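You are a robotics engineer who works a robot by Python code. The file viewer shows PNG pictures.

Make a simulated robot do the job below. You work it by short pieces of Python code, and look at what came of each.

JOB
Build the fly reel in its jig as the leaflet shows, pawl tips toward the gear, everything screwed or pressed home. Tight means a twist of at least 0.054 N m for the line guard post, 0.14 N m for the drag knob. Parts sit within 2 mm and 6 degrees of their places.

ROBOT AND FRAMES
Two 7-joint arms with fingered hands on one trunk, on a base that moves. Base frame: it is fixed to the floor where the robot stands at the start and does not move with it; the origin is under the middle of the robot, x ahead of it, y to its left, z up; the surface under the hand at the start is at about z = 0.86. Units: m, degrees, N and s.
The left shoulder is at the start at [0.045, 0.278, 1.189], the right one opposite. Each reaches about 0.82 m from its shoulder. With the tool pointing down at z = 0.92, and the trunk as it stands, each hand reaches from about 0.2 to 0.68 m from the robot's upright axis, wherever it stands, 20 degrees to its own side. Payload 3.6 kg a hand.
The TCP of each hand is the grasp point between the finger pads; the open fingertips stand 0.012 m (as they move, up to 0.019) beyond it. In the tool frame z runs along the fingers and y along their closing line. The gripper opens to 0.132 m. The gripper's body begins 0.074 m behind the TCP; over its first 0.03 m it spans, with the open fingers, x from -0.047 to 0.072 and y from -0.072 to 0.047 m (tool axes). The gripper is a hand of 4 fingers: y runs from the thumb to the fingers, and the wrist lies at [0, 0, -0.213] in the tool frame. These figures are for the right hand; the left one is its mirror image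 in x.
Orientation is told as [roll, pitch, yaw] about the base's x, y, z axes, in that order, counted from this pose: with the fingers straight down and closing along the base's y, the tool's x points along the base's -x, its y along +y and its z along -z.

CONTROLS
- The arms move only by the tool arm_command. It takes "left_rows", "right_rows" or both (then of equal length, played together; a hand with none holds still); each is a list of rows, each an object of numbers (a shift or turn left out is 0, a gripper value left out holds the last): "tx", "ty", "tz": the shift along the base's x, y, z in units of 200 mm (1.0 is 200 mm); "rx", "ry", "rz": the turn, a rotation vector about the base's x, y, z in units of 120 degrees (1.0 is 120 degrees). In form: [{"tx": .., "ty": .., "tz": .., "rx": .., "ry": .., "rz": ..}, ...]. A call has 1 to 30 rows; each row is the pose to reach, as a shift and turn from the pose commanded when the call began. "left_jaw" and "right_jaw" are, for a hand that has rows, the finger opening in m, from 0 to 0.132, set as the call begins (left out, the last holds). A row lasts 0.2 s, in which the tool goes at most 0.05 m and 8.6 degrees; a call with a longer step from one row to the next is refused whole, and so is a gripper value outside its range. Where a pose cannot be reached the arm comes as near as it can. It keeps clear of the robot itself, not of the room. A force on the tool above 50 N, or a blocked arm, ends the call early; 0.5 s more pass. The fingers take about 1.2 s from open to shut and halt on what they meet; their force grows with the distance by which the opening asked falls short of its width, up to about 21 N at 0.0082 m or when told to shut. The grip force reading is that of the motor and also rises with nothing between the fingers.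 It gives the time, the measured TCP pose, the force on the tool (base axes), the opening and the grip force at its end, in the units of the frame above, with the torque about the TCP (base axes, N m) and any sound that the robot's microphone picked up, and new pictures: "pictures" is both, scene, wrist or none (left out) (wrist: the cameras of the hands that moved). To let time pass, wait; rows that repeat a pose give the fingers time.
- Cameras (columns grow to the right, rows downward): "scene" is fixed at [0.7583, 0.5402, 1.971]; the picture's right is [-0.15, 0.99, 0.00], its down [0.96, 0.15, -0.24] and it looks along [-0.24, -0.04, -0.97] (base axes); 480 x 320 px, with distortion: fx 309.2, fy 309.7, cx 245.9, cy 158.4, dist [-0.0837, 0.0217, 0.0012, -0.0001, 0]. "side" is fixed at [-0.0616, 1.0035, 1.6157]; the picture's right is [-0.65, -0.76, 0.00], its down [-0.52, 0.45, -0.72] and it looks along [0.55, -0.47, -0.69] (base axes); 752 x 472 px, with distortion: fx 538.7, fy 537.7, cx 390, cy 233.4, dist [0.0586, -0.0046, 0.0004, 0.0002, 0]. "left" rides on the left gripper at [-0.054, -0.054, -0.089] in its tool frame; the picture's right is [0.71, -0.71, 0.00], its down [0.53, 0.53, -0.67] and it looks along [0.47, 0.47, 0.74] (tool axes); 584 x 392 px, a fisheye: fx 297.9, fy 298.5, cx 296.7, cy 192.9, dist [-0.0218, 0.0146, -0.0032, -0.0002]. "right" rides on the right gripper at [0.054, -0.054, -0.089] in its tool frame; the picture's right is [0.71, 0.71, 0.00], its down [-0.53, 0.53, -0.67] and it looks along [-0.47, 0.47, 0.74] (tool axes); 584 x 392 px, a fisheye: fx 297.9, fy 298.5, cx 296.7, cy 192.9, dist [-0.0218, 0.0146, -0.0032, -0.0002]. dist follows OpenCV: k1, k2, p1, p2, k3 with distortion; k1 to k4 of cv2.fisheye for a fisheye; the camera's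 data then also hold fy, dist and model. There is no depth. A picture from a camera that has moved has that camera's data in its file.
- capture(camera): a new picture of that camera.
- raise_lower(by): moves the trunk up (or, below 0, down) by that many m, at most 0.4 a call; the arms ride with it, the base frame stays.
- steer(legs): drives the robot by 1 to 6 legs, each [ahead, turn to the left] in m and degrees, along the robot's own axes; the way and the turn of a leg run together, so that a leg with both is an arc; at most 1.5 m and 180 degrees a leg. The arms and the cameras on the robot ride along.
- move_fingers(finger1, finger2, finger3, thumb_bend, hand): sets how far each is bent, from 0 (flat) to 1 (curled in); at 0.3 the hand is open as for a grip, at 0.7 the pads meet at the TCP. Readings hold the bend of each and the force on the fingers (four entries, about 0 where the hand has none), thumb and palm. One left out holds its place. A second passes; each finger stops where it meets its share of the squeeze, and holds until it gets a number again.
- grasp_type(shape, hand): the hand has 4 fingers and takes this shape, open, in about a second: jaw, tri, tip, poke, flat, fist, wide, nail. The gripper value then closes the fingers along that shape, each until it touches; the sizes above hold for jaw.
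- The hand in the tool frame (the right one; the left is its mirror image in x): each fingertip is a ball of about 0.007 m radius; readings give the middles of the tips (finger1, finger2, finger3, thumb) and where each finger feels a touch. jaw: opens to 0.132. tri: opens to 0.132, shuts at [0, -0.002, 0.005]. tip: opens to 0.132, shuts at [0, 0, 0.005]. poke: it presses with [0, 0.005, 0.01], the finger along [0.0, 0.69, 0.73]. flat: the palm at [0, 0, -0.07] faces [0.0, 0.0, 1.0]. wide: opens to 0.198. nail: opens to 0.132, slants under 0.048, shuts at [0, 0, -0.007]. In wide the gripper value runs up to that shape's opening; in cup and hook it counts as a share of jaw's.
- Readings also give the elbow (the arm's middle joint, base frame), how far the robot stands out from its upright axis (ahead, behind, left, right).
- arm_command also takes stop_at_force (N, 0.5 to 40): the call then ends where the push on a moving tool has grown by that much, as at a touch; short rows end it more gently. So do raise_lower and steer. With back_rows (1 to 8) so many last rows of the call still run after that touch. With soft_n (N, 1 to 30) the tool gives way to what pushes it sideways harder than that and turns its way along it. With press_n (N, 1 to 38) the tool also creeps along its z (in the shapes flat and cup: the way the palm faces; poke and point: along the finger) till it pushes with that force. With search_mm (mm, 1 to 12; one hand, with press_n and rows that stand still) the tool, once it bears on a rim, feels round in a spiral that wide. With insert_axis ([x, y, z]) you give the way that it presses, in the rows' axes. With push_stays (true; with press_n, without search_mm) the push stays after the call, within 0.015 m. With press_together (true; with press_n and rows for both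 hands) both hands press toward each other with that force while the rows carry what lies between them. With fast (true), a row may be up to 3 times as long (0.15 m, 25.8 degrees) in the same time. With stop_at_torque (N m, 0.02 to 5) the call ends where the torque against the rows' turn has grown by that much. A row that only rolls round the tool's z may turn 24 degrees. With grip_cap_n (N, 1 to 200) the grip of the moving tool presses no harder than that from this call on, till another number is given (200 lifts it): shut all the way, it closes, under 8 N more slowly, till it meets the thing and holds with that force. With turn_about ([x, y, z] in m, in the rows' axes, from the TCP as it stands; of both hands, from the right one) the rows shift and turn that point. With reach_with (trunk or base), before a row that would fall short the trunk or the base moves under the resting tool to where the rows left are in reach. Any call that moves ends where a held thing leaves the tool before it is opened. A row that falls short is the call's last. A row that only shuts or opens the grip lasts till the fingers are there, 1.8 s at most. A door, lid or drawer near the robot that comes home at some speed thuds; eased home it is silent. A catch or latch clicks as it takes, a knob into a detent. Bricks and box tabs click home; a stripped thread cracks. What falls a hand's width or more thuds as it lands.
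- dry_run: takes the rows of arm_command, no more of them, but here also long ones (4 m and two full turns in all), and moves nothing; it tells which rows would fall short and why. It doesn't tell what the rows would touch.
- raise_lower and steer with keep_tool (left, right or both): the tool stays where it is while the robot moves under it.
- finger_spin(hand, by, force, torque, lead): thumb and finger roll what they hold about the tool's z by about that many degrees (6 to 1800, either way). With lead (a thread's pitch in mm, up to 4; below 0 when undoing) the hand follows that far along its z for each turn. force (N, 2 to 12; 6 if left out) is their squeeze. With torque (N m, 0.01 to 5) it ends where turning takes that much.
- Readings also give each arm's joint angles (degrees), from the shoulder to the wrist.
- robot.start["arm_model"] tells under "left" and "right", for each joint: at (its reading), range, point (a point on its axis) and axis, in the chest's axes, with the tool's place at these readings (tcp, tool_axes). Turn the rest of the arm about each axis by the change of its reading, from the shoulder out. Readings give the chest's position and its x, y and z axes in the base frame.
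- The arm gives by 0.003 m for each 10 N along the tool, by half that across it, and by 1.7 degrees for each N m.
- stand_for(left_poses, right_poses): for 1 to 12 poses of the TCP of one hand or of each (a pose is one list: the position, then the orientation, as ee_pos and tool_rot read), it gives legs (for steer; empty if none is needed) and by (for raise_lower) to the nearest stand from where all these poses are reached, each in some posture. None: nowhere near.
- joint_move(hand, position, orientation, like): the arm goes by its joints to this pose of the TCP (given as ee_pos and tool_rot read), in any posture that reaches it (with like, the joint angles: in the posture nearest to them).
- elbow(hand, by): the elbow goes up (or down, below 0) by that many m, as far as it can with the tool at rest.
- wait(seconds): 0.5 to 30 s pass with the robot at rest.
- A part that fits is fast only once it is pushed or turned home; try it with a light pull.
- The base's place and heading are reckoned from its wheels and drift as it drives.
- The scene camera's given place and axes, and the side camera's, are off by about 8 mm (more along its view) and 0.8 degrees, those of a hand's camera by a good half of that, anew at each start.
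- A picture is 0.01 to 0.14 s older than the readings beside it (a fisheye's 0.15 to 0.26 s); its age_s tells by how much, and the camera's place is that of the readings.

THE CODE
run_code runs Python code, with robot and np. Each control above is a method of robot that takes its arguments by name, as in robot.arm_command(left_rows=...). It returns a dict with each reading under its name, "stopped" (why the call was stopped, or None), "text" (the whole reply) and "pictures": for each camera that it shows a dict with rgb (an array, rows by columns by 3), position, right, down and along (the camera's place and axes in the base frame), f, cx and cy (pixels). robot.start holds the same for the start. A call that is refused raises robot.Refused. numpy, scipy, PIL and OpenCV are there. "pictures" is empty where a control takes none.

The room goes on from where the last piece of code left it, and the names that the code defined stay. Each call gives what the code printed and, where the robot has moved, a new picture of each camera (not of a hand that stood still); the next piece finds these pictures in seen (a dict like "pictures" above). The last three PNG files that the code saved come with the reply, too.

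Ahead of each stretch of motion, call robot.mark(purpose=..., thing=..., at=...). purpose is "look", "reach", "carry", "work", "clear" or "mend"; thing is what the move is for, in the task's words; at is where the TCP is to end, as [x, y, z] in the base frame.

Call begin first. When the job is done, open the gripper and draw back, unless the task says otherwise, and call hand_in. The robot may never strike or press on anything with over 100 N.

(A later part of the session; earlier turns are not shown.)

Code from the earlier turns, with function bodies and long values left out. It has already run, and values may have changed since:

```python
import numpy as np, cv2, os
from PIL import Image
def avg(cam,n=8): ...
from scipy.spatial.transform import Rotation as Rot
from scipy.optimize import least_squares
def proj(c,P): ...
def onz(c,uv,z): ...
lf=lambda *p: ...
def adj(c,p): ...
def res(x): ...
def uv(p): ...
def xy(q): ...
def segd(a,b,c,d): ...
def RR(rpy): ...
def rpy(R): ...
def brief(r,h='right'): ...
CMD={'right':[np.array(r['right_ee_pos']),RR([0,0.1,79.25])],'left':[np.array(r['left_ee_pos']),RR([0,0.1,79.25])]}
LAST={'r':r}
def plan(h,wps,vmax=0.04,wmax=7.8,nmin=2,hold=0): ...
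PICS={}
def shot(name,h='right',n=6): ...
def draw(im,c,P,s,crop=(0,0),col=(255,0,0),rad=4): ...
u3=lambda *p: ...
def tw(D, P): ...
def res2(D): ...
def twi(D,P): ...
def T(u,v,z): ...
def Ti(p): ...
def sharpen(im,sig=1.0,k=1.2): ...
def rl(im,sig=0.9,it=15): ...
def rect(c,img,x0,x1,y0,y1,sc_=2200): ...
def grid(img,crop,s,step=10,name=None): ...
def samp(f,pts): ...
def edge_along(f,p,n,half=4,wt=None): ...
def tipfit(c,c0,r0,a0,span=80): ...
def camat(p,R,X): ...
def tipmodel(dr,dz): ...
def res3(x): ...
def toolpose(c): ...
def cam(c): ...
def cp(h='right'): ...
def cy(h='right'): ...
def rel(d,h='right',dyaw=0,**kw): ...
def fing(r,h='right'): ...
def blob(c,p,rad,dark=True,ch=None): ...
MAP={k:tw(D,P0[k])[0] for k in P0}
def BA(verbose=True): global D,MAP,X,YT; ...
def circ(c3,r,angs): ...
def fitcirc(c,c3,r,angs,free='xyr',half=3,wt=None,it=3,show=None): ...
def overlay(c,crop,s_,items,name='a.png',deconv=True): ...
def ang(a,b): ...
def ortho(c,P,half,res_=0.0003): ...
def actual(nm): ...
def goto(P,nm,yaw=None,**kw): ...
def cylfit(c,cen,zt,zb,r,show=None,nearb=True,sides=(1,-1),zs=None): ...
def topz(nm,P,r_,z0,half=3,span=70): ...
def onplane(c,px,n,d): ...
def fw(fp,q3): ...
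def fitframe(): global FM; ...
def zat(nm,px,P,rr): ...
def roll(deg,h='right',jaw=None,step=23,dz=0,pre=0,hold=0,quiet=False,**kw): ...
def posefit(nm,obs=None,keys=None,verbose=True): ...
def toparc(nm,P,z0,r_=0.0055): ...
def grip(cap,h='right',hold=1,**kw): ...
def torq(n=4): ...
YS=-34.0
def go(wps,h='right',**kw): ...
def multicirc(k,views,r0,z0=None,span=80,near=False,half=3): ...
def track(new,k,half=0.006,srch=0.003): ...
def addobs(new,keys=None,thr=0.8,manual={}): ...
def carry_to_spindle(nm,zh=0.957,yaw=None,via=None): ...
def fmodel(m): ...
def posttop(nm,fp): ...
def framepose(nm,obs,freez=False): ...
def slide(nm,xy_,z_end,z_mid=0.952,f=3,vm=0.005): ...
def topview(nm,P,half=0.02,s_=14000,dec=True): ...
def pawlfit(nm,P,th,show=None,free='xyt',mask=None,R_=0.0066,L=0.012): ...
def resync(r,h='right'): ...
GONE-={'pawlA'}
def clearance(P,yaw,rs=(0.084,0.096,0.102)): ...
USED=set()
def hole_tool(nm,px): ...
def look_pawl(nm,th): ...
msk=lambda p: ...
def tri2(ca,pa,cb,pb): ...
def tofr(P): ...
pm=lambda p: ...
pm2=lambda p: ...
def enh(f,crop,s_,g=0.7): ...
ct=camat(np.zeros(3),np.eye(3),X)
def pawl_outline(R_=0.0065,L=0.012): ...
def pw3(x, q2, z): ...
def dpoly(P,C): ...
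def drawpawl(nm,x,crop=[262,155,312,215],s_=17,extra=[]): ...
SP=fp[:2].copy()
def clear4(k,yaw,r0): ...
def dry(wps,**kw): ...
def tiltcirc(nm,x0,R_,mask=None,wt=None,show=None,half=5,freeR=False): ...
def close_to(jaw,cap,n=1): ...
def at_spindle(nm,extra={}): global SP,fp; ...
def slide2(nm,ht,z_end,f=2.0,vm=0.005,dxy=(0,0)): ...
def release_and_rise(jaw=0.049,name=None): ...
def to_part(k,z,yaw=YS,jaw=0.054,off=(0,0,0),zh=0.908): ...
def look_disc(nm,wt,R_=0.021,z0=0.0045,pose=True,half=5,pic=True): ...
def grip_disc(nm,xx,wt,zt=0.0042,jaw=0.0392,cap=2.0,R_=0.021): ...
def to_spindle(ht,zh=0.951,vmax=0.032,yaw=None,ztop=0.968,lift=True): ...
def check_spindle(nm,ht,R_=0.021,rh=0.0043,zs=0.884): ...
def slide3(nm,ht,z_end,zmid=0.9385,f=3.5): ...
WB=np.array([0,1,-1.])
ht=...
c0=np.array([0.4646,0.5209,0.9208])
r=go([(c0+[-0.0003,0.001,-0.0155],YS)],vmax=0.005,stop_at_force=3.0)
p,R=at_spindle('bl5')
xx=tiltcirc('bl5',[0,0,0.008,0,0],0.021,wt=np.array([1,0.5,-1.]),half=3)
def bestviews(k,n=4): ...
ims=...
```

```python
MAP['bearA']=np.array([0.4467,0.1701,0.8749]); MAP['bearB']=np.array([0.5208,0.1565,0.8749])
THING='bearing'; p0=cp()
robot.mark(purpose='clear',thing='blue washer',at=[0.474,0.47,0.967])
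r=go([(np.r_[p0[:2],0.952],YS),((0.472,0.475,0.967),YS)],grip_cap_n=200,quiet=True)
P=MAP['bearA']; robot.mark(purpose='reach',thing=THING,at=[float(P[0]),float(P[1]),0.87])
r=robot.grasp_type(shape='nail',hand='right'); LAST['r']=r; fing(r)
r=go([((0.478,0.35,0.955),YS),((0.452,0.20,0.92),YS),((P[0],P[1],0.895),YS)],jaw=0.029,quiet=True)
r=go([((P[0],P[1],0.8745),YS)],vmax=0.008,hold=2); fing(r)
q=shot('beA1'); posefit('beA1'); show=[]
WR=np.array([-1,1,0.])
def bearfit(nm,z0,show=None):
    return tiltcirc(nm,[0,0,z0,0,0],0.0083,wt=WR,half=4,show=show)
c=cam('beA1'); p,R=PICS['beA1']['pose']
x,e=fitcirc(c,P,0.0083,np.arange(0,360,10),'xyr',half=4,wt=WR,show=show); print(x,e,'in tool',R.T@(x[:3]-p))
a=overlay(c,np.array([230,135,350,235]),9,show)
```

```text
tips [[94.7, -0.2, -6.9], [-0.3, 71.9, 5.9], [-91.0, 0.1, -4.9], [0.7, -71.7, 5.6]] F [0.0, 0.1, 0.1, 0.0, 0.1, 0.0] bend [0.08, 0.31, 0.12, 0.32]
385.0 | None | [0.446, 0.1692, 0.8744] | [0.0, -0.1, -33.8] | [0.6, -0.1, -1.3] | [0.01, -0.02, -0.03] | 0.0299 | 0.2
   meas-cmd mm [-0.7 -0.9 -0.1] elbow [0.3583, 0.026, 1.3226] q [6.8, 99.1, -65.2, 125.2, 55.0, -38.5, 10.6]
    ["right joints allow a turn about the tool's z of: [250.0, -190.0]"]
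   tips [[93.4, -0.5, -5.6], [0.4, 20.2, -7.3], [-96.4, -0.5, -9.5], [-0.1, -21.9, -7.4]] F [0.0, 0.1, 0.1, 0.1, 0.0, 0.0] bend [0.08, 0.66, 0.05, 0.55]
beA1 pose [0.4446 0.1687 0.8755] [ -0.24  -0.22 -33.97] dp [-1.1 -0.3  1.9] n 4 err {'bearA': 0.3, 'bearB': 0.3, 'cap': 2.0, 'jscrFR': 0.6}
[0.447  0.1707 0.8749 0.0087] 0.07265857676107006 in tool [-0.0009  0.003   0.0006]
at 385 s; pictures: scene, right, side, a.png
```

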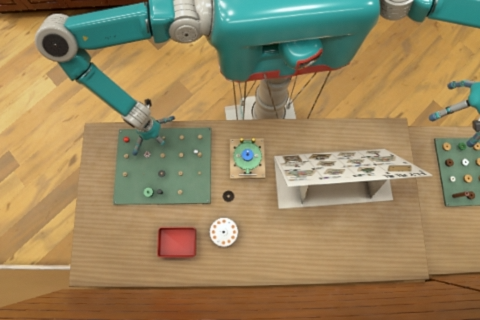

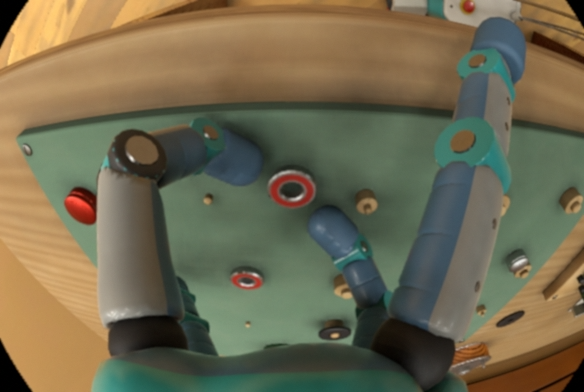

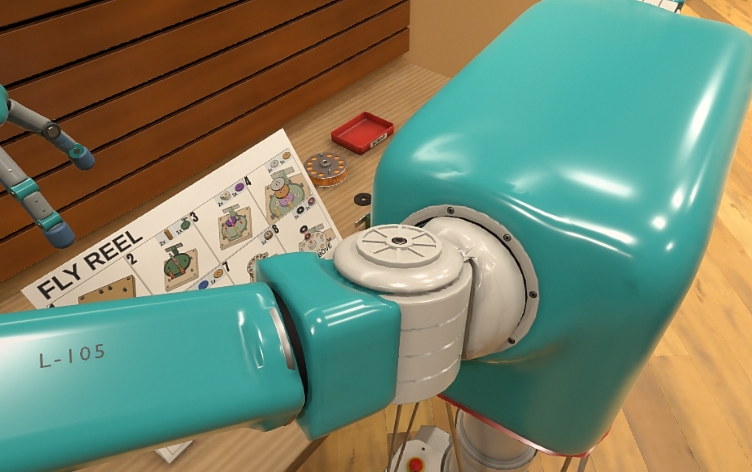

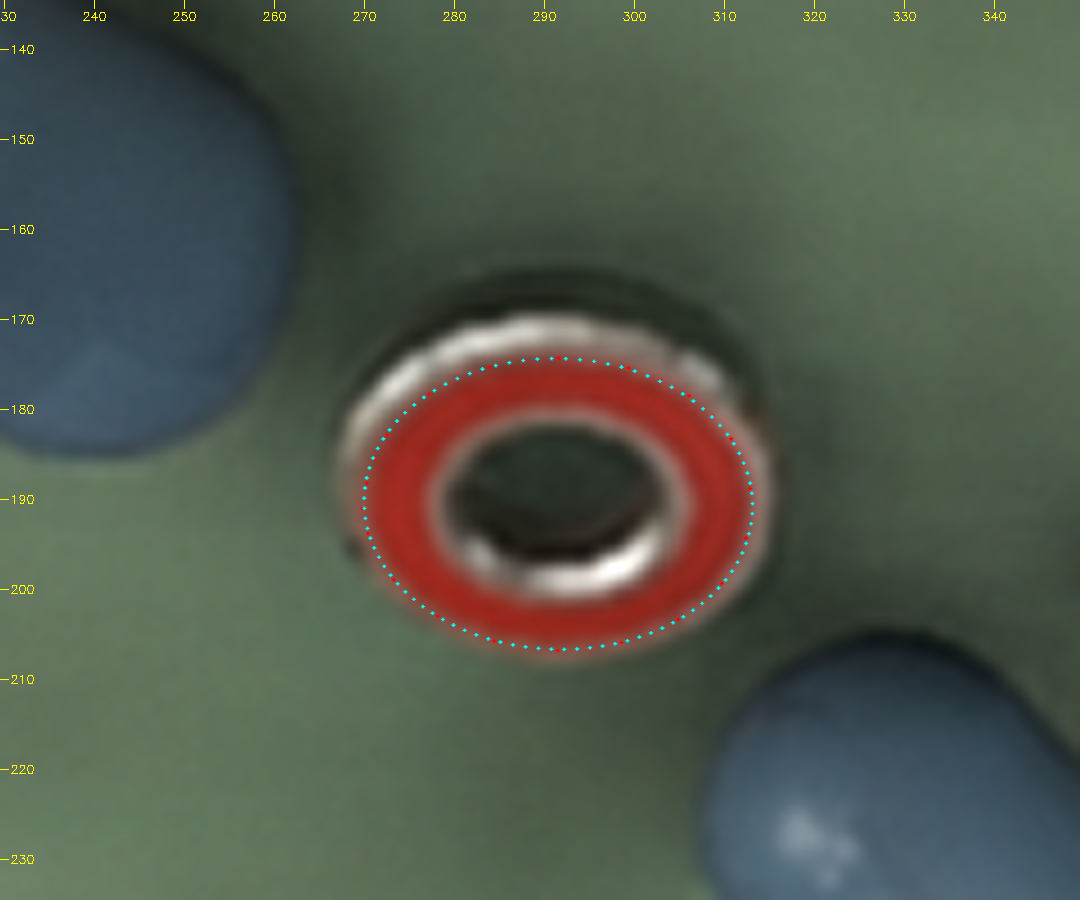

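```python
r=go([(cp()+[0.0017,0.0018,-0.0032],YS)],vmax=0.002,hold=1)
r=robot.arm_command(right_rows=[dict(tx=0.0)]*3,press_n=3.0); LAST['r']=r; brief(r); fing(r); print(r.get('right_touch'))
q=shot('beA2',n=4); c=dict(ct); c['f32']=q['f32']; p,R=toolpose(q); print(p)
x,e=fitcirc(c,np.array([0,0,p[2]-0.8749]),0.0086,np.arange(0,360,10),'xyr',half=5,wt=WR); print('in tool',x,e)
Image.fromarray(enh(q['f32'],[230,135,350,235],8,1.0)).save('a.png')
```

```text
386.1 | None | [0.4495, 0.1702, 0.8715] | [0.0, -0.1, -33.8] | [0.0, 0.9, 0.4] | [0.0, -0.02, 0.03] | 0.0299 | 0.1
   meas-cmd mm [ 1.1 -1.7  0.2] elbow [0.3612, 0.0234, 1.3205] q [7.1, 98.3, -65.1, 124.7, 55.0, -39.2, 10.4]
    ["right joints allow a turn about the tool's z of: [250.0, -190.0]"]
387.0 | None | [0.4486, 0.1711, 0.8691] | [0.0, -0.2, -33.8] | [0.8, -0.3, 3.0] | [-0.04, 0.0, -0.01] | 0.0301 | 0.1
   tips [[93.4, -0.5, -5.6], [0.4, 20.2, -7.3], [-96.4, -0.5, -9.5], [-0.4, -20.6, -7.0]] F [0.1, 0.5, 0.0, 0.0, 1.5, 0.0] bend [0.08, 0.66, 0.05, 0.55]
[None, [0.0019, 0.021, -0.0015], None, [0.0001, -0.0208, -0.0006]]
[0.4481 0.1713 0.8697]
in tool [ 0.0015 -0.0023 -0.0052  0.0085] 0.06512892955676675
at 387 s; pictures: scene, right, side, a.png
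```

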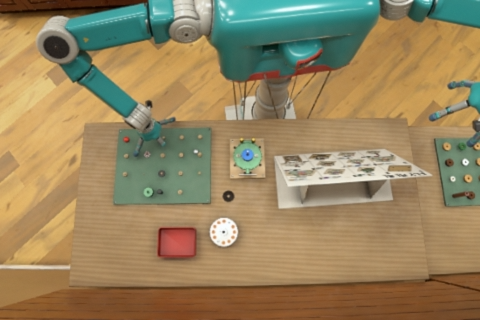

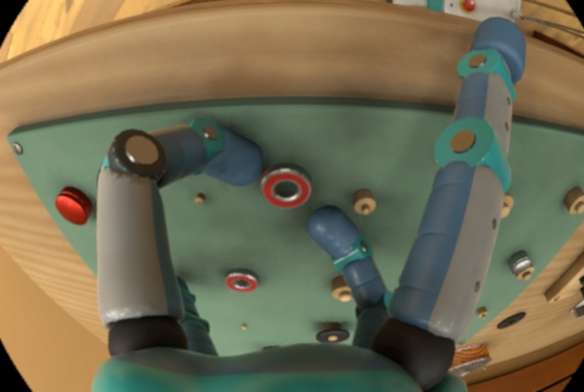

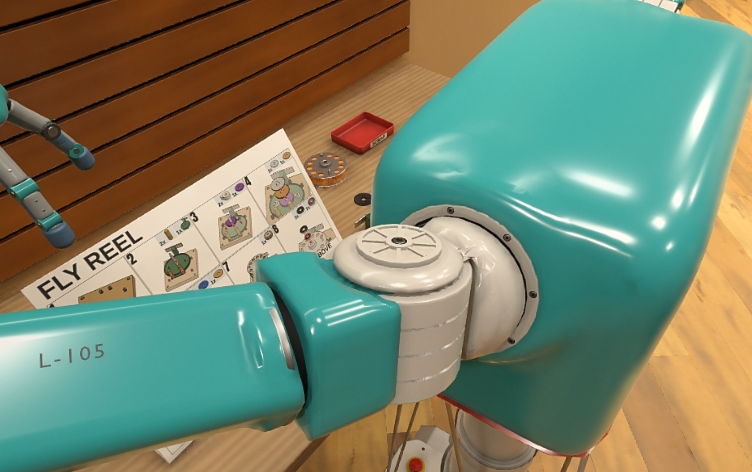

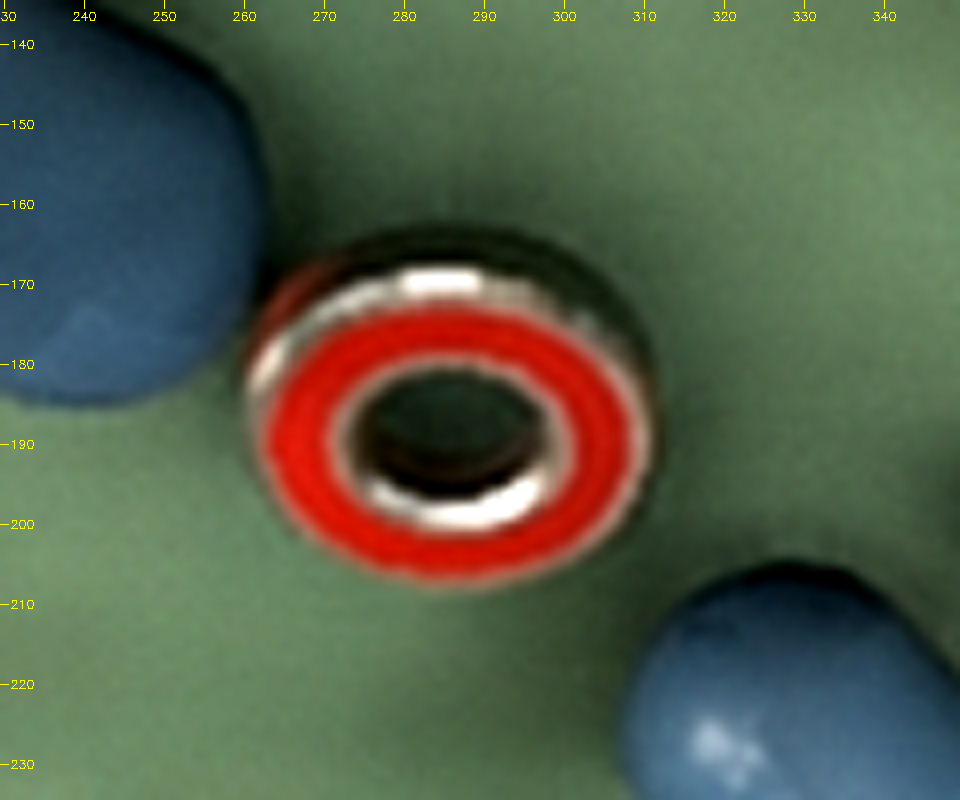

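```python
row=dict(tx=-0.0019/0.2,ty=-0.0007/0.2)
r=robot.arm_command(right_rows=[row]*4,right_jaw=0.0,grip_cap_n=4.5,press_n=3.0); LAST['r']=r; brief(r); fing(r); print(r.get('right_touch')); resync(r)
def ring(nm,z,n=4):
    q=shot(nm,n=n); c=dict(ct); c['f32']=q['f32']
    msk=lambda p:~(((p[:,0]<283)&(p[:,1]<201))|((p[:,0]>289)&(p[:,1]>198)))
    return q
q=shot('beA3',n=4)
robot.mark(purpose='carry',thing=THING,at=[float(SP[0]),float(SP[1]),0.9])
GONE.add('bearA')
r=go([(cp()+[0,0,0.022],YS)],vmax=0.008); fing(r); print(r.get('right_touch'))
q=shot('beA4',n=4)
Image.fromarray(np.hstack([enh(PICS[k]['f32'],[240,150,335,235],8,1.0) for k in ['beA3','beA4']])).save('a.png')
```

```text
388.3 | None | [0.4475, 0.1704, 0.8693] | [0.0, -0.2, -33.8] | [-0.2, -1.5, 3.3] | [-0.07, -0.1, 0.01] | 0.018 | 4.6
   tips [[90.0, 0.0, -4.4], [-0.2, 13.8, -8.8], [-92.7, 0.0, -5.3], [0.2, -15.0, -8.6]] F [0.0, 2.9, 1.3, 0.0, 3.4, 0.0] bend [0.12, 0.72, 0.09, 0.58]
[None, [0.0014, 0.0095, -0.0047], [-0.0931, -0.0003, -0.0009], [-0.0014, -0.0113, -0.0053]]
389.4 | None | [0.4467, 0.1706, 0.8895] | [0.0, -0.1, -33.8] | [1.1, -0.6, -0.7] | [0.01, -0.04, -0.02] | 0.0158 | 4.6
   meas-cmd mm [-0.8  0.2 -1.8] elbow [0.3545, 0.0274, 1.3395] q [7.3, 101.9, -64.5, 127.5, 56.9, -38.7, 10.1]
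    ["right joints allow a turn about the tool's z of: [160.0, -180.0]"]
   tips [[82.7, 0.2, 1.2], [-0.2, 13.8, -8.8], [-88.3, -0.7, -2.2], [0.3, -14.3, -6.8]] F [0.0, 3.0, 0.0, 0.0, 3.0, 0.0] bend [0.2, 0.72, 0.14, 0.59]
[None, [0.0009, 0.0085, -0.0015], None, [-0.0011, -0.01, -0.0019]]
at 389 s; pictures: scene, right, side, a.png
```

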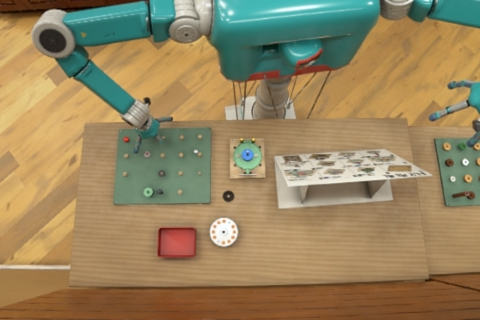

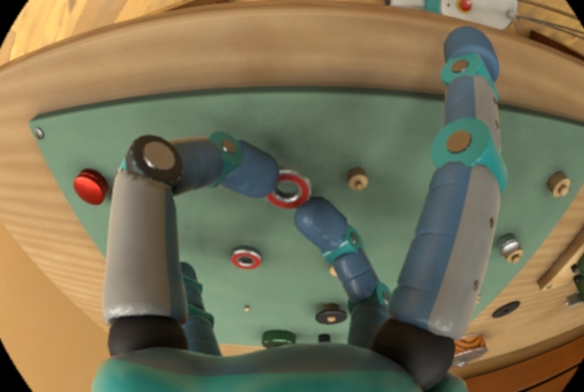

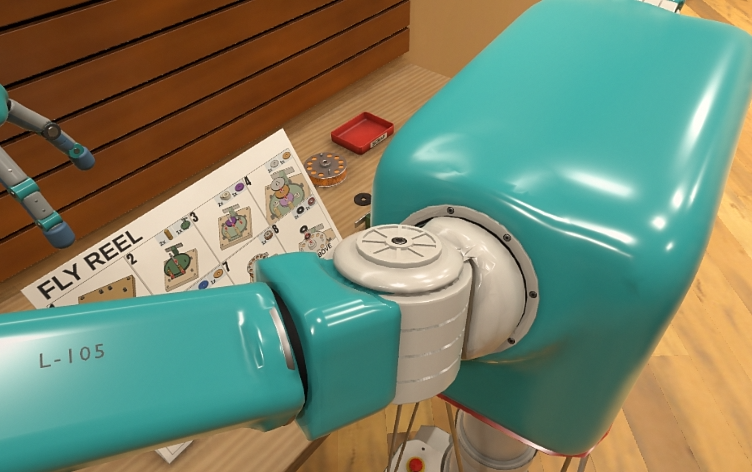

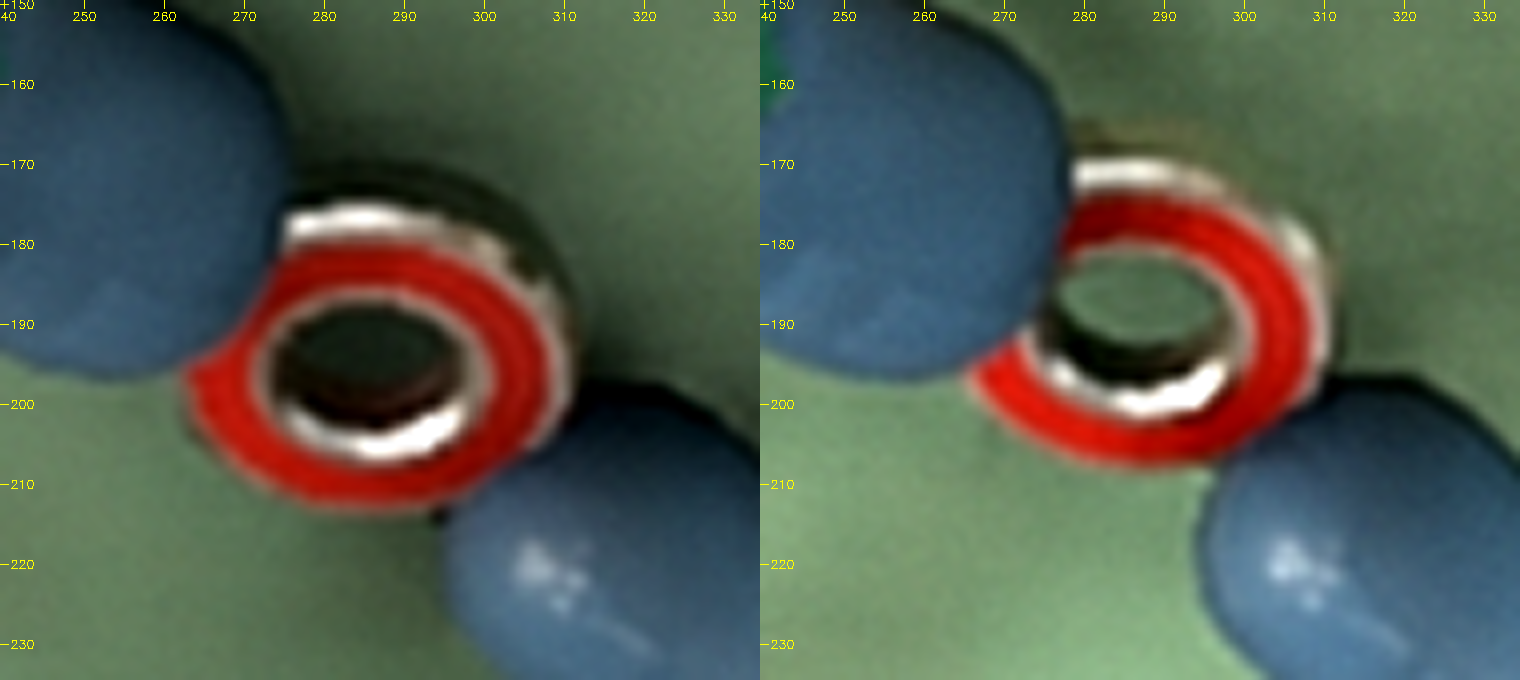

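```python
def ringfit(nm,z0=-0.002,show=None,tilt=True):
    "bearing's red ring (outer 8.5, inner 5.6 mm) in the tool frame"
    c=dict(ct); c['f32']=PICS[nm]['f32']; f=c['f32']; x=np.array([0,0,z0,0,0.]); aa=np.radians(np.arange(0,360,8))
    def W(x,R_,da=0): return x[:3]+R_*np.c_[np.cos(aa+da),np.sin(aa+da),0*aa]@Rot.from_rotvec([x[3],x[4],0]).as_matrix().T
    for it in range(5):
        D=[]
        for R_,sg in ((RO,1),(RI,-1)):
            p=proj(c,W(x,R_)); t=proj(c,W(x,R_,0.01))-p; t/=np.linalg.norm(t,axis=1)[:,None]; n=np.c_[t[:,1],-t[:,0]]; n*=np.sign(((p-proj(c,x[:3]))*n).sum(1))[:,None]
            E=[edge_along(f,a,b,3 if it<2 else 2,WR*sg) for a,b in zip(p,n)]; e=np.array([k[0] for k in E]); m=np.array([k[1] for k in E])
            out=samp(f,e+n*2.5*sg); ok=(m>0.45*np.percentile(m,75))&(out[:,2]<out[:,0]+8)
            D.append((R_,e,n,ok))
        def res(y): return np.r_[np.concatenate([((proj(c,W(y,R_))-e)*n).sum(1)[ok] for R_,e,n,ok in D])/0.2,y[3:5]/(0.2 if tilt else 0.002),(y[1]-YM)/0.0006]
        o=least_squares(res,x,loss='soft_l1',x_scale=[0.001]*3+[0.05]*2); x=o.x
    if show is not None:
        for R_,e,n,ok in D: show.append((e[ok],proj(c,W(x,R_))))
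    print(' ring',np.round(x[:3]*1000,2),'tilt',np.round(np.degrees(x[3:]),1),'res',round(float(np.median(abs(o.fun)))*0.2,2)); return x
c=dict(ct); c['f32']=PICS['beA2']['f32']
xo_,_=fitcirc(c,np.array([0.0015,-0.0023,-0.0052]),0.0085,np.arange(0,360,10),'xyr',half=3,wt=WR); xi_,_=fitcirc(c,xo_[:3],0.0056,np.arange(0,360,10),'xyr',half=3,wt=-WR); RO,RI=xo_[3],xi_[3]; print(RO,RI)
YM=-0.0003
ringfit('beA3',-0.005); show=[]; xx=ringfit('beA4',show=show)
ht=xx[:3]+[0,0,0.004]; OFFJ=np.array([0.0,0.0003,0])
r=to_spindle(ht,zh=0.949,vmax=0.028,ztop=0.964,lift=False); fing(r); print(r.get('right_touch'))
p,R=at_spindle('beA5'); show=[]; xx=ringfit('beA5',show=show); ht=xx[:3]+Rot.from_rotvec([xx[3],xx[4],0]).as_matrix()@[0,0,0.004]
print('hole - spindle',np.round((p+R@ht-np.r_[SP,0.9407])*1000,2),'actual-cmd',np.round((p-cp())*1000,2))
a=overlay(cam('beA5'),np.array([230,130,350,235]),9,show)
```

```text
0.008531252518246631 0.005705431142543634
 ring [-0.34 -0.35 -5.87] tilt [ 0.1 -0.5] res 0.11
 ring [-0.34 -0.09 -2.48] tilt [-2.1 -0.5] res 0.08
392.9 | None | [0.4638, 0.521, 0.9498] | [0.0, -0.1, -33.8] | [-0.3, 0.0, -0.1] | [-0.03, 0.0, 0.02] | 0.0151 | 4.3
   meas-cmd mm [-0.3 -1.4  0.8] elbow [0.5058, 0.2371, 1.1478] q [45.1, 42.0, -64.9, 126.0, 58.2, -96.7, 47.5]
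    ["right joints allow a turn about the tool's z of: [140.0, -270.0]"]
   tips [[82.7, 0.2, 1.2], [-0.1, 13.7, -6.5], [-88.3, -0.7, -2.2], [0.1, -14.0, -8.4]] F [0.0, 3.9, 0.1, 0.1, 3.7, 0.0] bend [0.2, 0.71, 0.14, 0.59]
[None, [0.0001, 0.01, -0.0005], None, [0.0005, -0.0104, -0.0007]]
beA5 pose [0.4634 0.5214 0.9501] [ -0.01  -0.04 -33.84] dp [-0.1  0.1  0.2] n 8 err {'jscrNL': 0.2, 'jscrNR': 0.4, 'pinNL': 0.2, 'pinNR': 0.3, 'jscrFL': 0.3, 'jscrFR': 0.3, 'peg4': 0.6, 'peg3': 0.6}
frame [0.4643 0.5215] 9.75 postz 0.9117 [ 0.1  0.  -0.1 -0. ]
 ring [-0.77  0.82 -1.08] tilt [ 2.1 -0.3] res 0.19
hole - spindle [ 0.15 -0.01  6.51] actual-cmd [-0.7  -1.05  1.13]
at 393 s; pictures: scene, right, side, a.png
```

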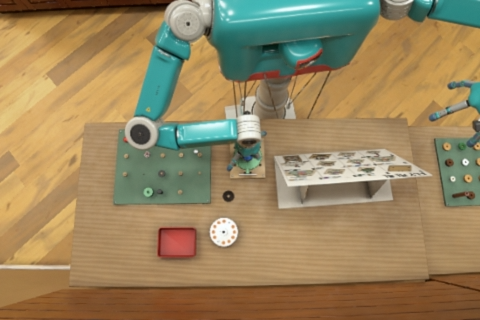

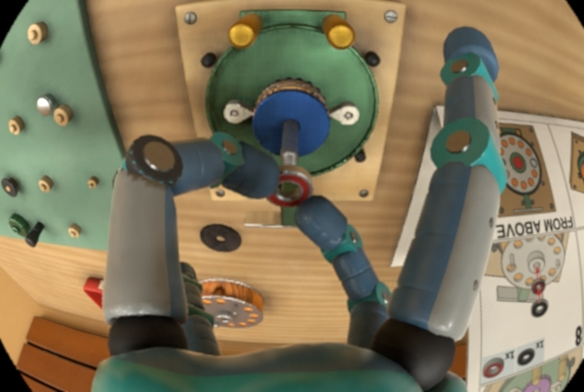

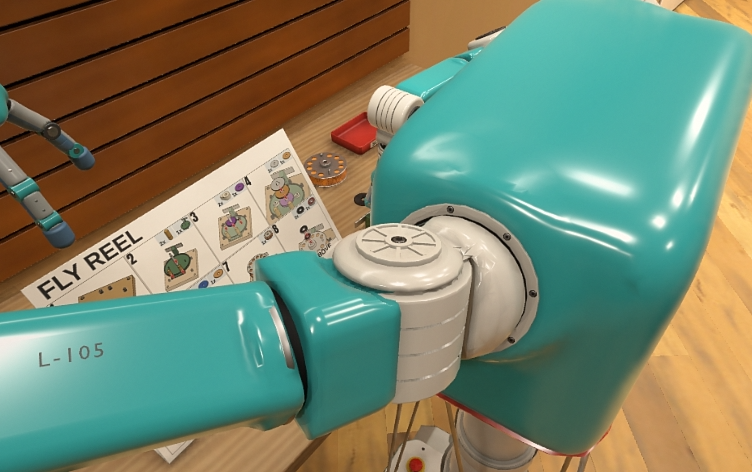

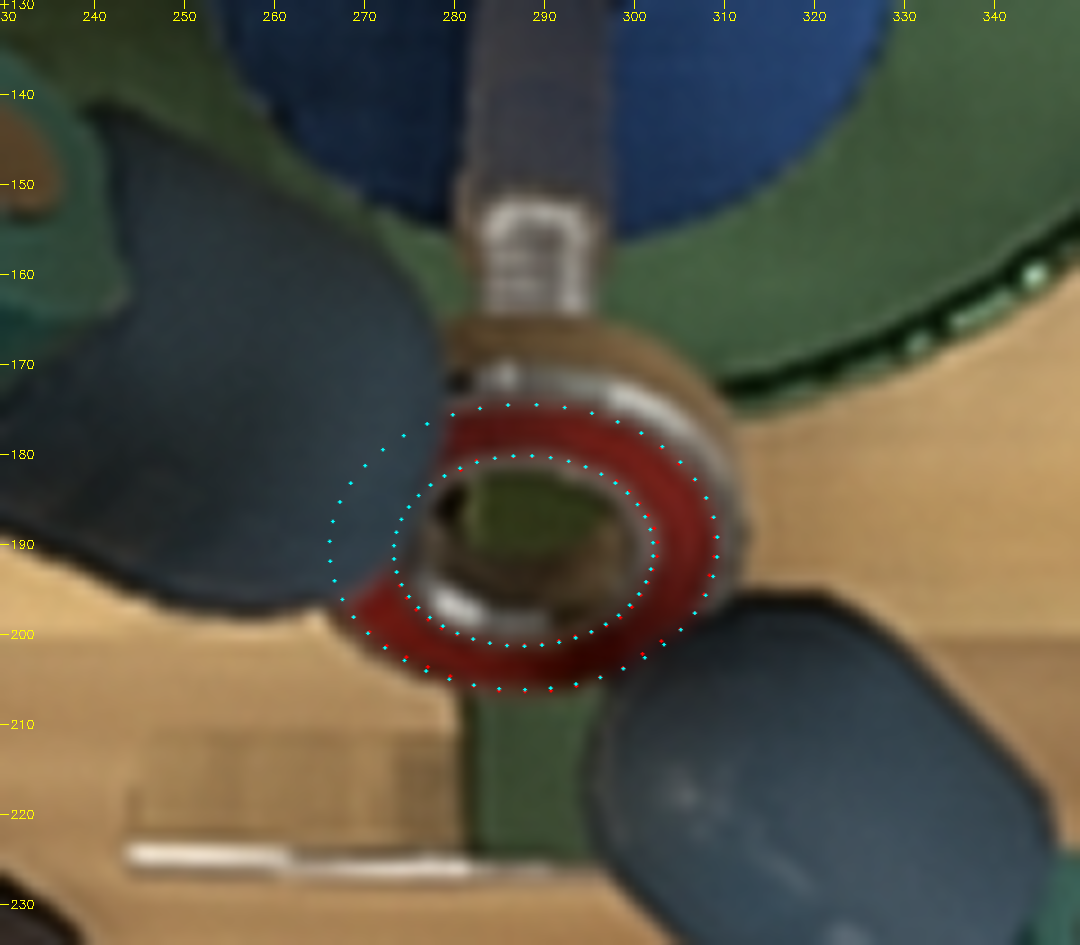

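```python
ht=onplane(ct,(287.7,190.6),[0,0,1],-0.002); print(ht)
r=slide3('beA5',ht,0.8973+0.003+0.001,zmid=0.9365)
shot('beA6',n=3)
if not r['stopped']:
    release_and_rise(jaw=0.027,name='beA7'); p,R=at_spindle('beA7'); USED.add('bearA')
Image.fromarray(np.hstack([enh(PICS[k]['f32'],[225,125,355,245],4,1.0) for k in ['beA5m','beA6','beA7'] if k in PICS])).save('a.png')
```

```text
[ 0.      0.0001 -0.002 ]
beA5m pose [0.4641 0.5212 0.9343] [  0.05  -0.08 -33.78] dp [ 0.6 -0.2  0.6] n 8 err {'jscrNL': 0.2, 'jscrNR': 0.3, 'pinNL': 0.3, 'pinNR': 0.6, 'jscrFL': 0.4, 'jscrFR': 0.3, 'peg4': 0.4, 'peg3': 0.6}
frame [0.4642 0.5217] 9.89 postz 0.9117 [ 0.3 -0.  -0.3 -0. ]
 off at the thread [ 0.02 -0.21 -0.  ] actual-cmd [-0.59 -0.78  0.1 ]
396.5 | stopped in row 6 (right hand): the force on the tool changed by as much as was asked; the commanded pose now lies on the row's line, as far along as the tool got | [0.4639, 0.5226, 0.9146] | [0.0, -0.1, -33.8] | [1.4, 0.5, -0.3] | [-0.02, -0.02, 0.02] | 0.0149 | 5.1
   meas-cmd mm [-0.4  0.9 13.4] elbow [0.4944, 0.2328, 1.1356] q [42.4, 40.9, -67.9, 121.9, 53.5, -92.8, 45.1]
    ["right joints allow a turn about the tool's z of: [150.0, -270.0]", "stopped in row 6 (right hand): the force on the tool changed by as much as was asked; the commanded pose now lies on the row's line, as far along as the tool got"]
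   tips [[82.7, 0.2, 1.2], [0.5, 13.0, -6.8], [-88.3, -0.7, -2.2], [0.1, -14.0, -6.9]] F [0.1, 4.5, 0.0, 0.0, 3.4, 0.0] bend [0.2, 0.72, 0.14, 0.59]
at 396 s; pictures: scene, right, side, a.png
```

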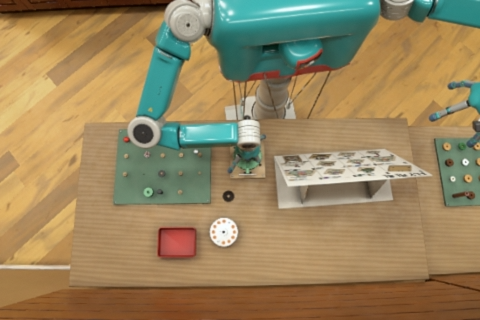

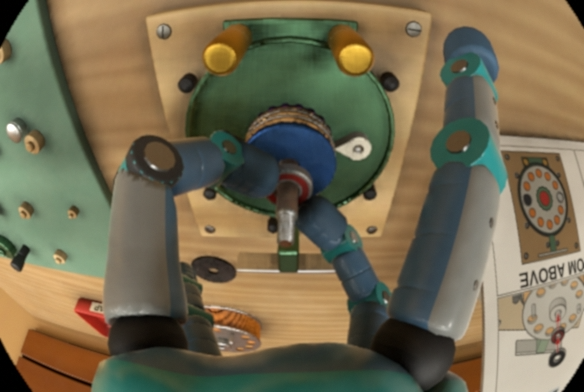

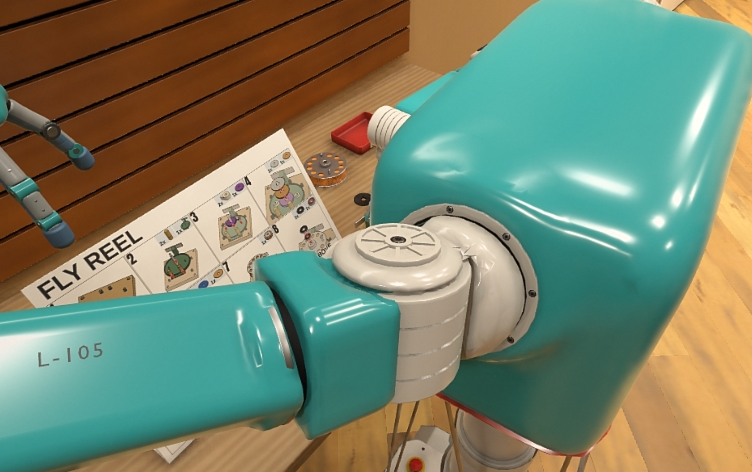

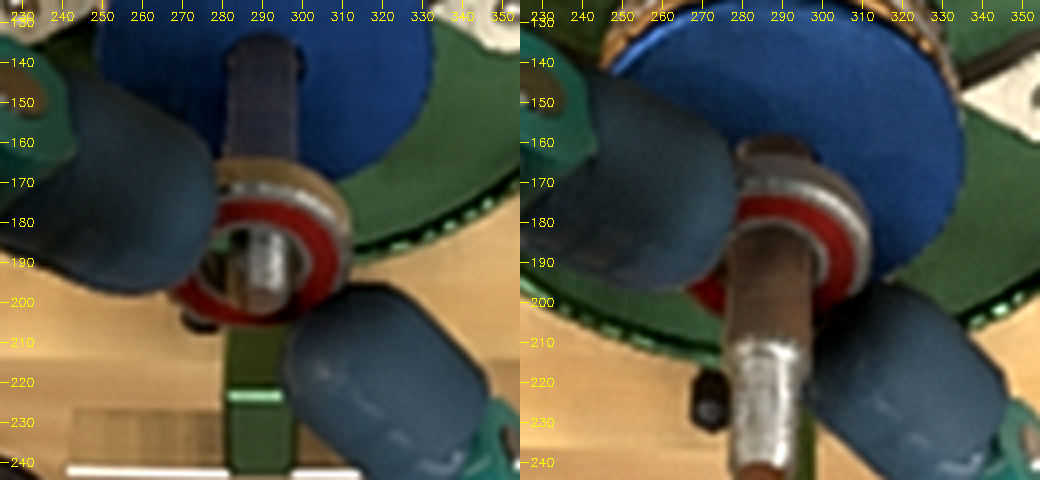

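```python
p,R=at_spindle('beA6')
r=go([(cp()+[0.0003,-0.0004,0.9016-p[2]],YS)],vmax=0.004,stop_at_force=5); fing(r)
release_and_rise(jaw=0.027,name='beA7'); p,R=at_spindle('beA7'); USED.add('bearA')
Image.fromarray(enh(PICS['beA7']['f32'],[205,110,375,250],7,0.8)).save('a.png')
```

```text
beA6 pose [0.4634 0.5218 0.9133] [ -0.    -0.12 -33.77] dp [ 0.3 -0.5 -1.6] n 8 err {'jscrNL': 0.1, 'jscrNR': 0.6, 'pinNL': 0.3, 'pinNR': 0.7, 'jscrFL': 0.3, 'jscrFR': 0.2, 'peg4': 0.3, 'peg3': 0.2}
397.7 | None | [0.4647, 0.5208, 0.9022] | [0.0, -0.1, -33.8] | [1.2, 0.5, 1.2] | [0.02, 0.02, 0.03] | 0.0154 | 4.3
   meas-cmd mm [ 0.5 -1.4 -0.7] elbow [0.4908, 0.2315, 1.1276] q [41.5, 40.6, -68.7, 120.5, 52.1, -91.5, 44.3]
    ["right joints allow a turn about the tool's z of: [150.0, -270.0]"]
   tips [[82.7, 0.2, 1.2], [0.5, 13.0, -6.8], [-88.3, -0.7, -2.2], [0.1, -14.0, -6.9]] F [0.0, 4.3, 0.1, 0.0, 4.5, 0.0] bend [0.2, 0.72, 0.14, 0.59]
399.0 | None | [0.4645, 0.5207, 0.9021] | [0.0, -0.1, -33.8] | [0.5, -0.1, 0.1] | [0.02, 0.01, 0.0] | 0.0271 | 0.1
   tips [[92.2, -0.4, -5.6], [-0.1, 19.0, -6.7], [-90.7, 0.2, -4.5], [0.3, -19.8, -7.0]] F [0.0, 0.0, 0.0, 0.0, 0.0, 0.1] bend [0.08, 0.68, 0.1, 0.55]
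beA7 pose [0.4636 0.5215 0.9018] [  0.05  -0.13 -33.8 ] dp [-0.6  0.1 -0.7] n 7 err {'jscrNR': 0.4, 'pinNL': 0.7, 'pinNR': 1.2, 'jscrFL': 0.8, 'jscrFR': 0.2, 'peg4': 0.5, 'peg3': 0.2}
at 399 s; pictures: scene, right, side, a.png
```

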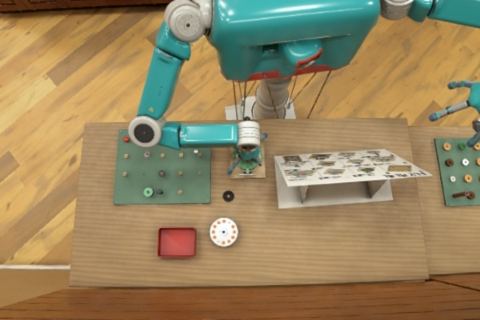

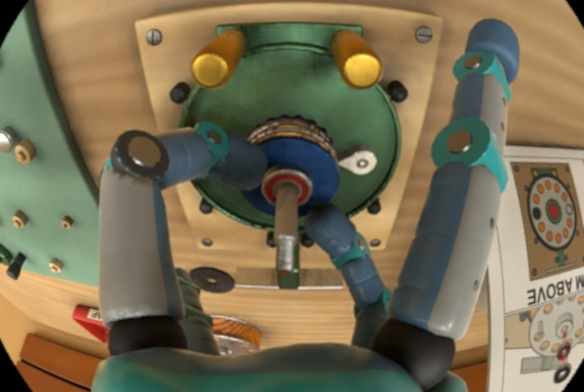

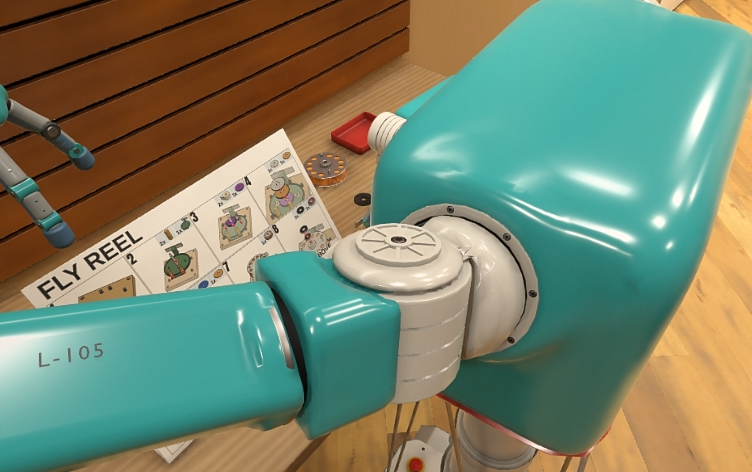

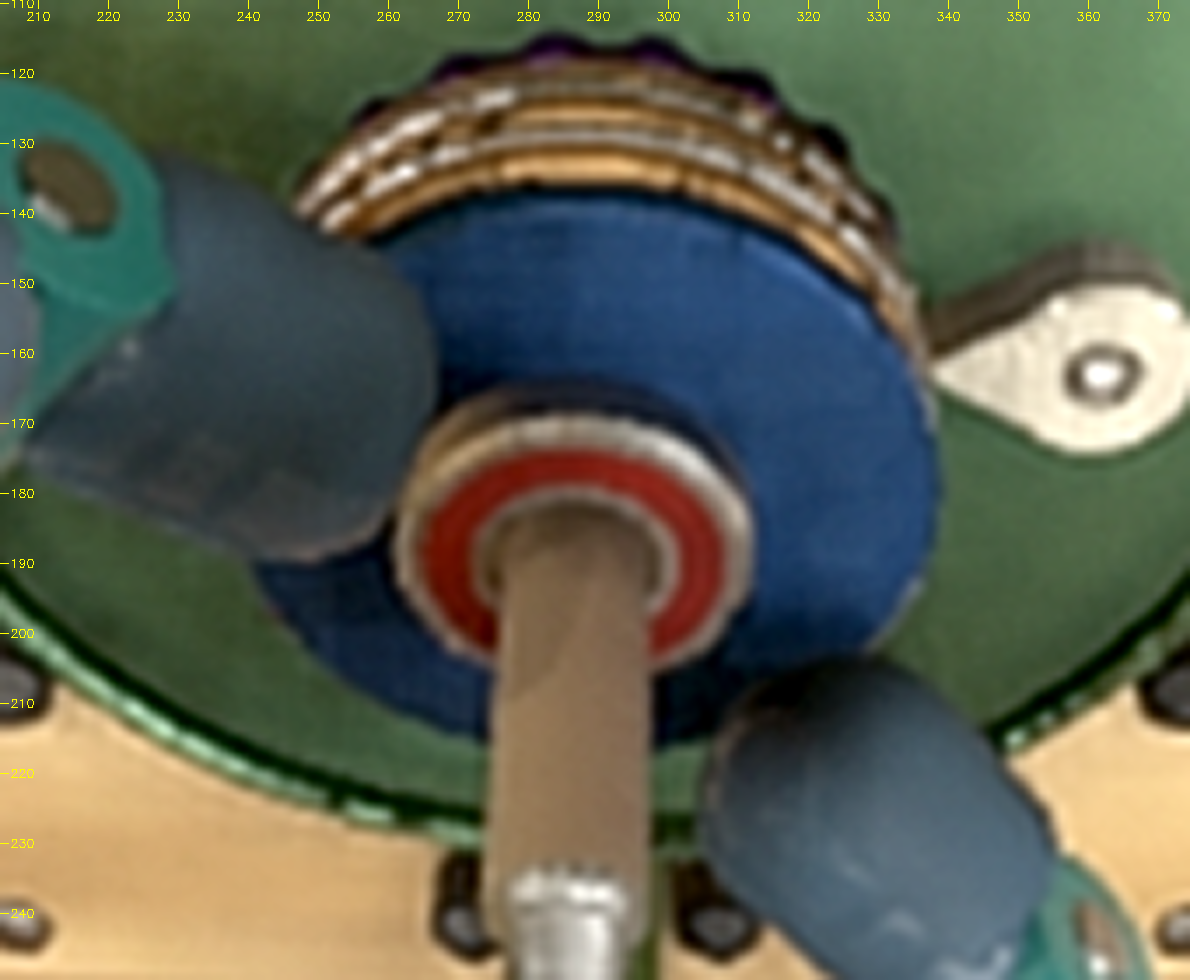

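```python
print([(nm,round(d,3),np.round(u).tolist()) for d,nm,u in bestviews('spool')[:14]])
sd_=avg('side',16); sc_=avg('scene',16)
Image.fromarray(np.hstack([enh(sd_['f32'],[298,145,358,195],14,1.0),enh(sc_['f32'],[200,207,250,257],14,1.0)])).save('a.png')
ims=[]
for nm in ['beA5','pwA10','frame3','jig1','mid1','jig2']:
    c=cam(nm); u=proj(c,MAP['spool']-[0,0,0.015])[0].astype(int); u=np.clip(u,[50,45],[533,346])
    im=enh(PICS[nm]['f32'],[u[0]-50,u[1]-45,u[0]+50,u[1]+45],5,1.0); cv2.putText(im,nm,(30,40),0,0.7,(255,255,0),1); ims.append(im)
Image.fromarray(np.vstack([np.hstack(ims[:3]),np.hstack(ims[3:])])).save('b.png')
```

```text
[('jig1', np.float64(0.377), [218.0, 313.0]), ('ckC3m', np.float64(0.379), [224.0, 328.0]), ('ckB3m', np.float64(0.381), [224.0, 327.0]), ('stB3m', np.float64(0.381), [224.0, 327.0]), ('bl3m', np.float64(0.382), [223.0, 327.0]), ('ckC3', np.float64(0.384), [226.0, 320.0]), ('ckB3', np.float64(0.384), [225.0, 319.0]), ('ckA9', np.float64(0.384), [225.0, 319.0]), ('beA5', np.float64(0.385), [225.0, 320.0]), ('stB3', np.float64(0.385), [226.0, 321.0]), ('bl3', np.float64(0.385), [225.0, 317.0]), ('stA4', np.float64(0.386), [225.0, 319.0]), ('gear3', np.float64(0.386), [228.0, 316.0]), ('pA5', np.float64(0.397), [98.0, 320.0])]
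at 399 s; pictures: a.png, b.png
```

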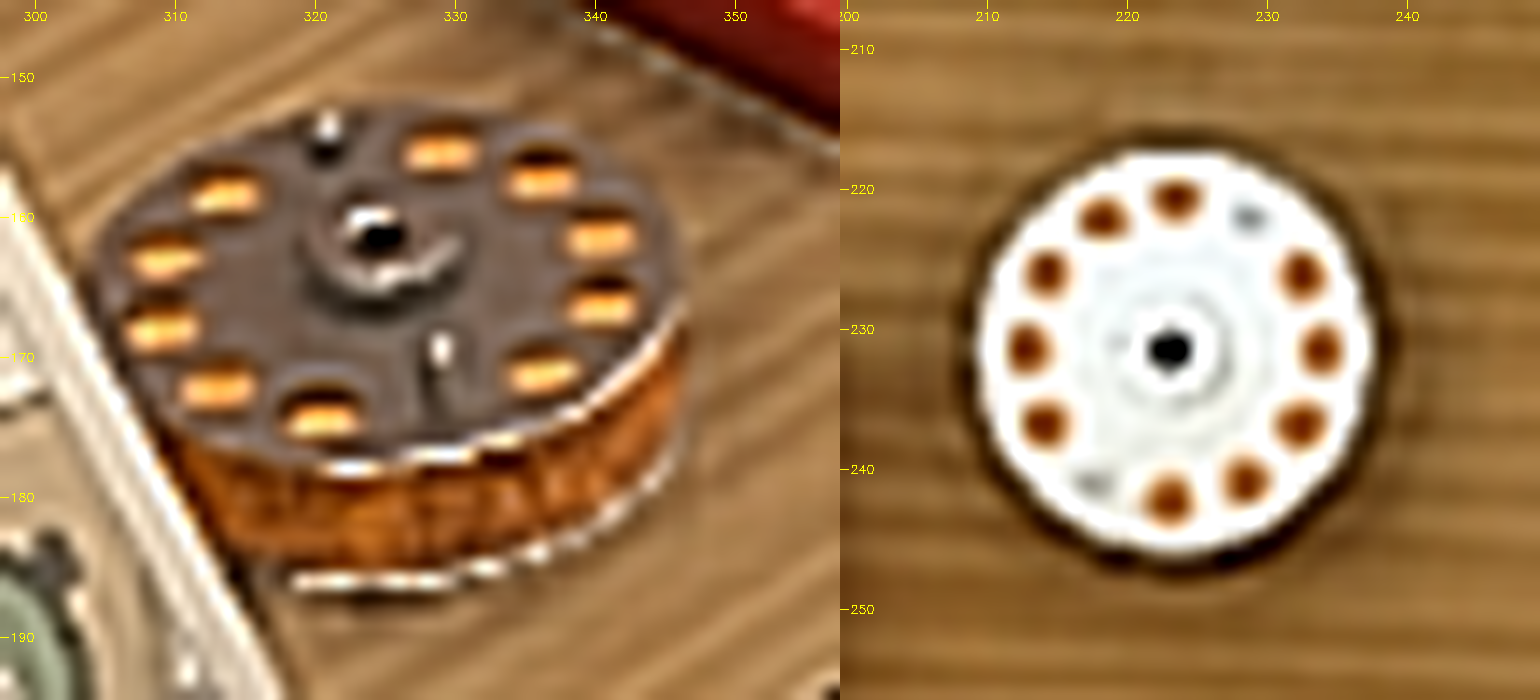

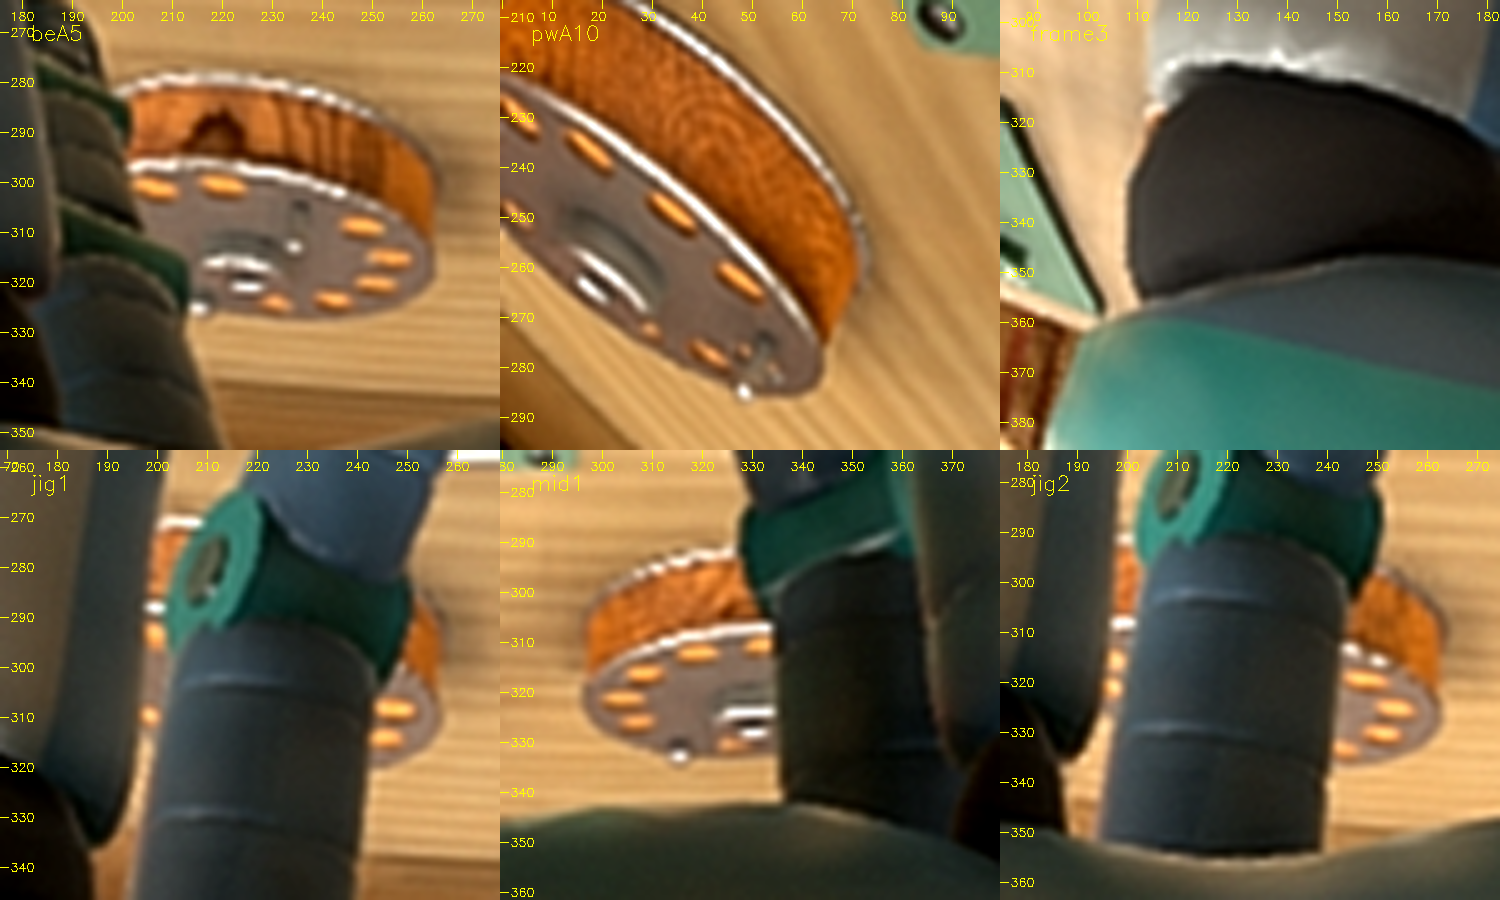

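```python
S0=MAP['spool']; p0=cp()
for y in (-155,-65):
    dry([(np.r_[p0[:2],0.955],YS),((0.56,0.51,0.975),YS+(y-YS)*0.35),((0.71,0.49,0.96),YS+(y-YS)*0.9),((S0[0],S0[1],0.925),y),((S0[0],S0[1],0.884),y)],wmax=8.2)
c=cam('beA5')
print(np.ravel(onz(c,(234.5,312.7),0.9)),np.ravel(onz(c,(215.3,325.2),0.893)))
```

```text
19 every row is in reach
right fingertips at the last pose, as now bent (base frame): [[0.827, 0.527, 0.89], [0.751, 0.469, 0.889], [0.66, 0.449, 0.887], [0.734, 0.505, 0.889]]
12 every row is in reach
right fingertips at the last pose, as now bent (base frame): [[0.703, 0.572, 0.89], [0.761, 0.496, 0.889], [0.781, 0.405, 0.887], [0.724, 0.479, 0.889]]
[0.7001 0.5    0.9   ] [0.767  0.4745 0.893 ]
at 399 s; pictures: scene, side
```

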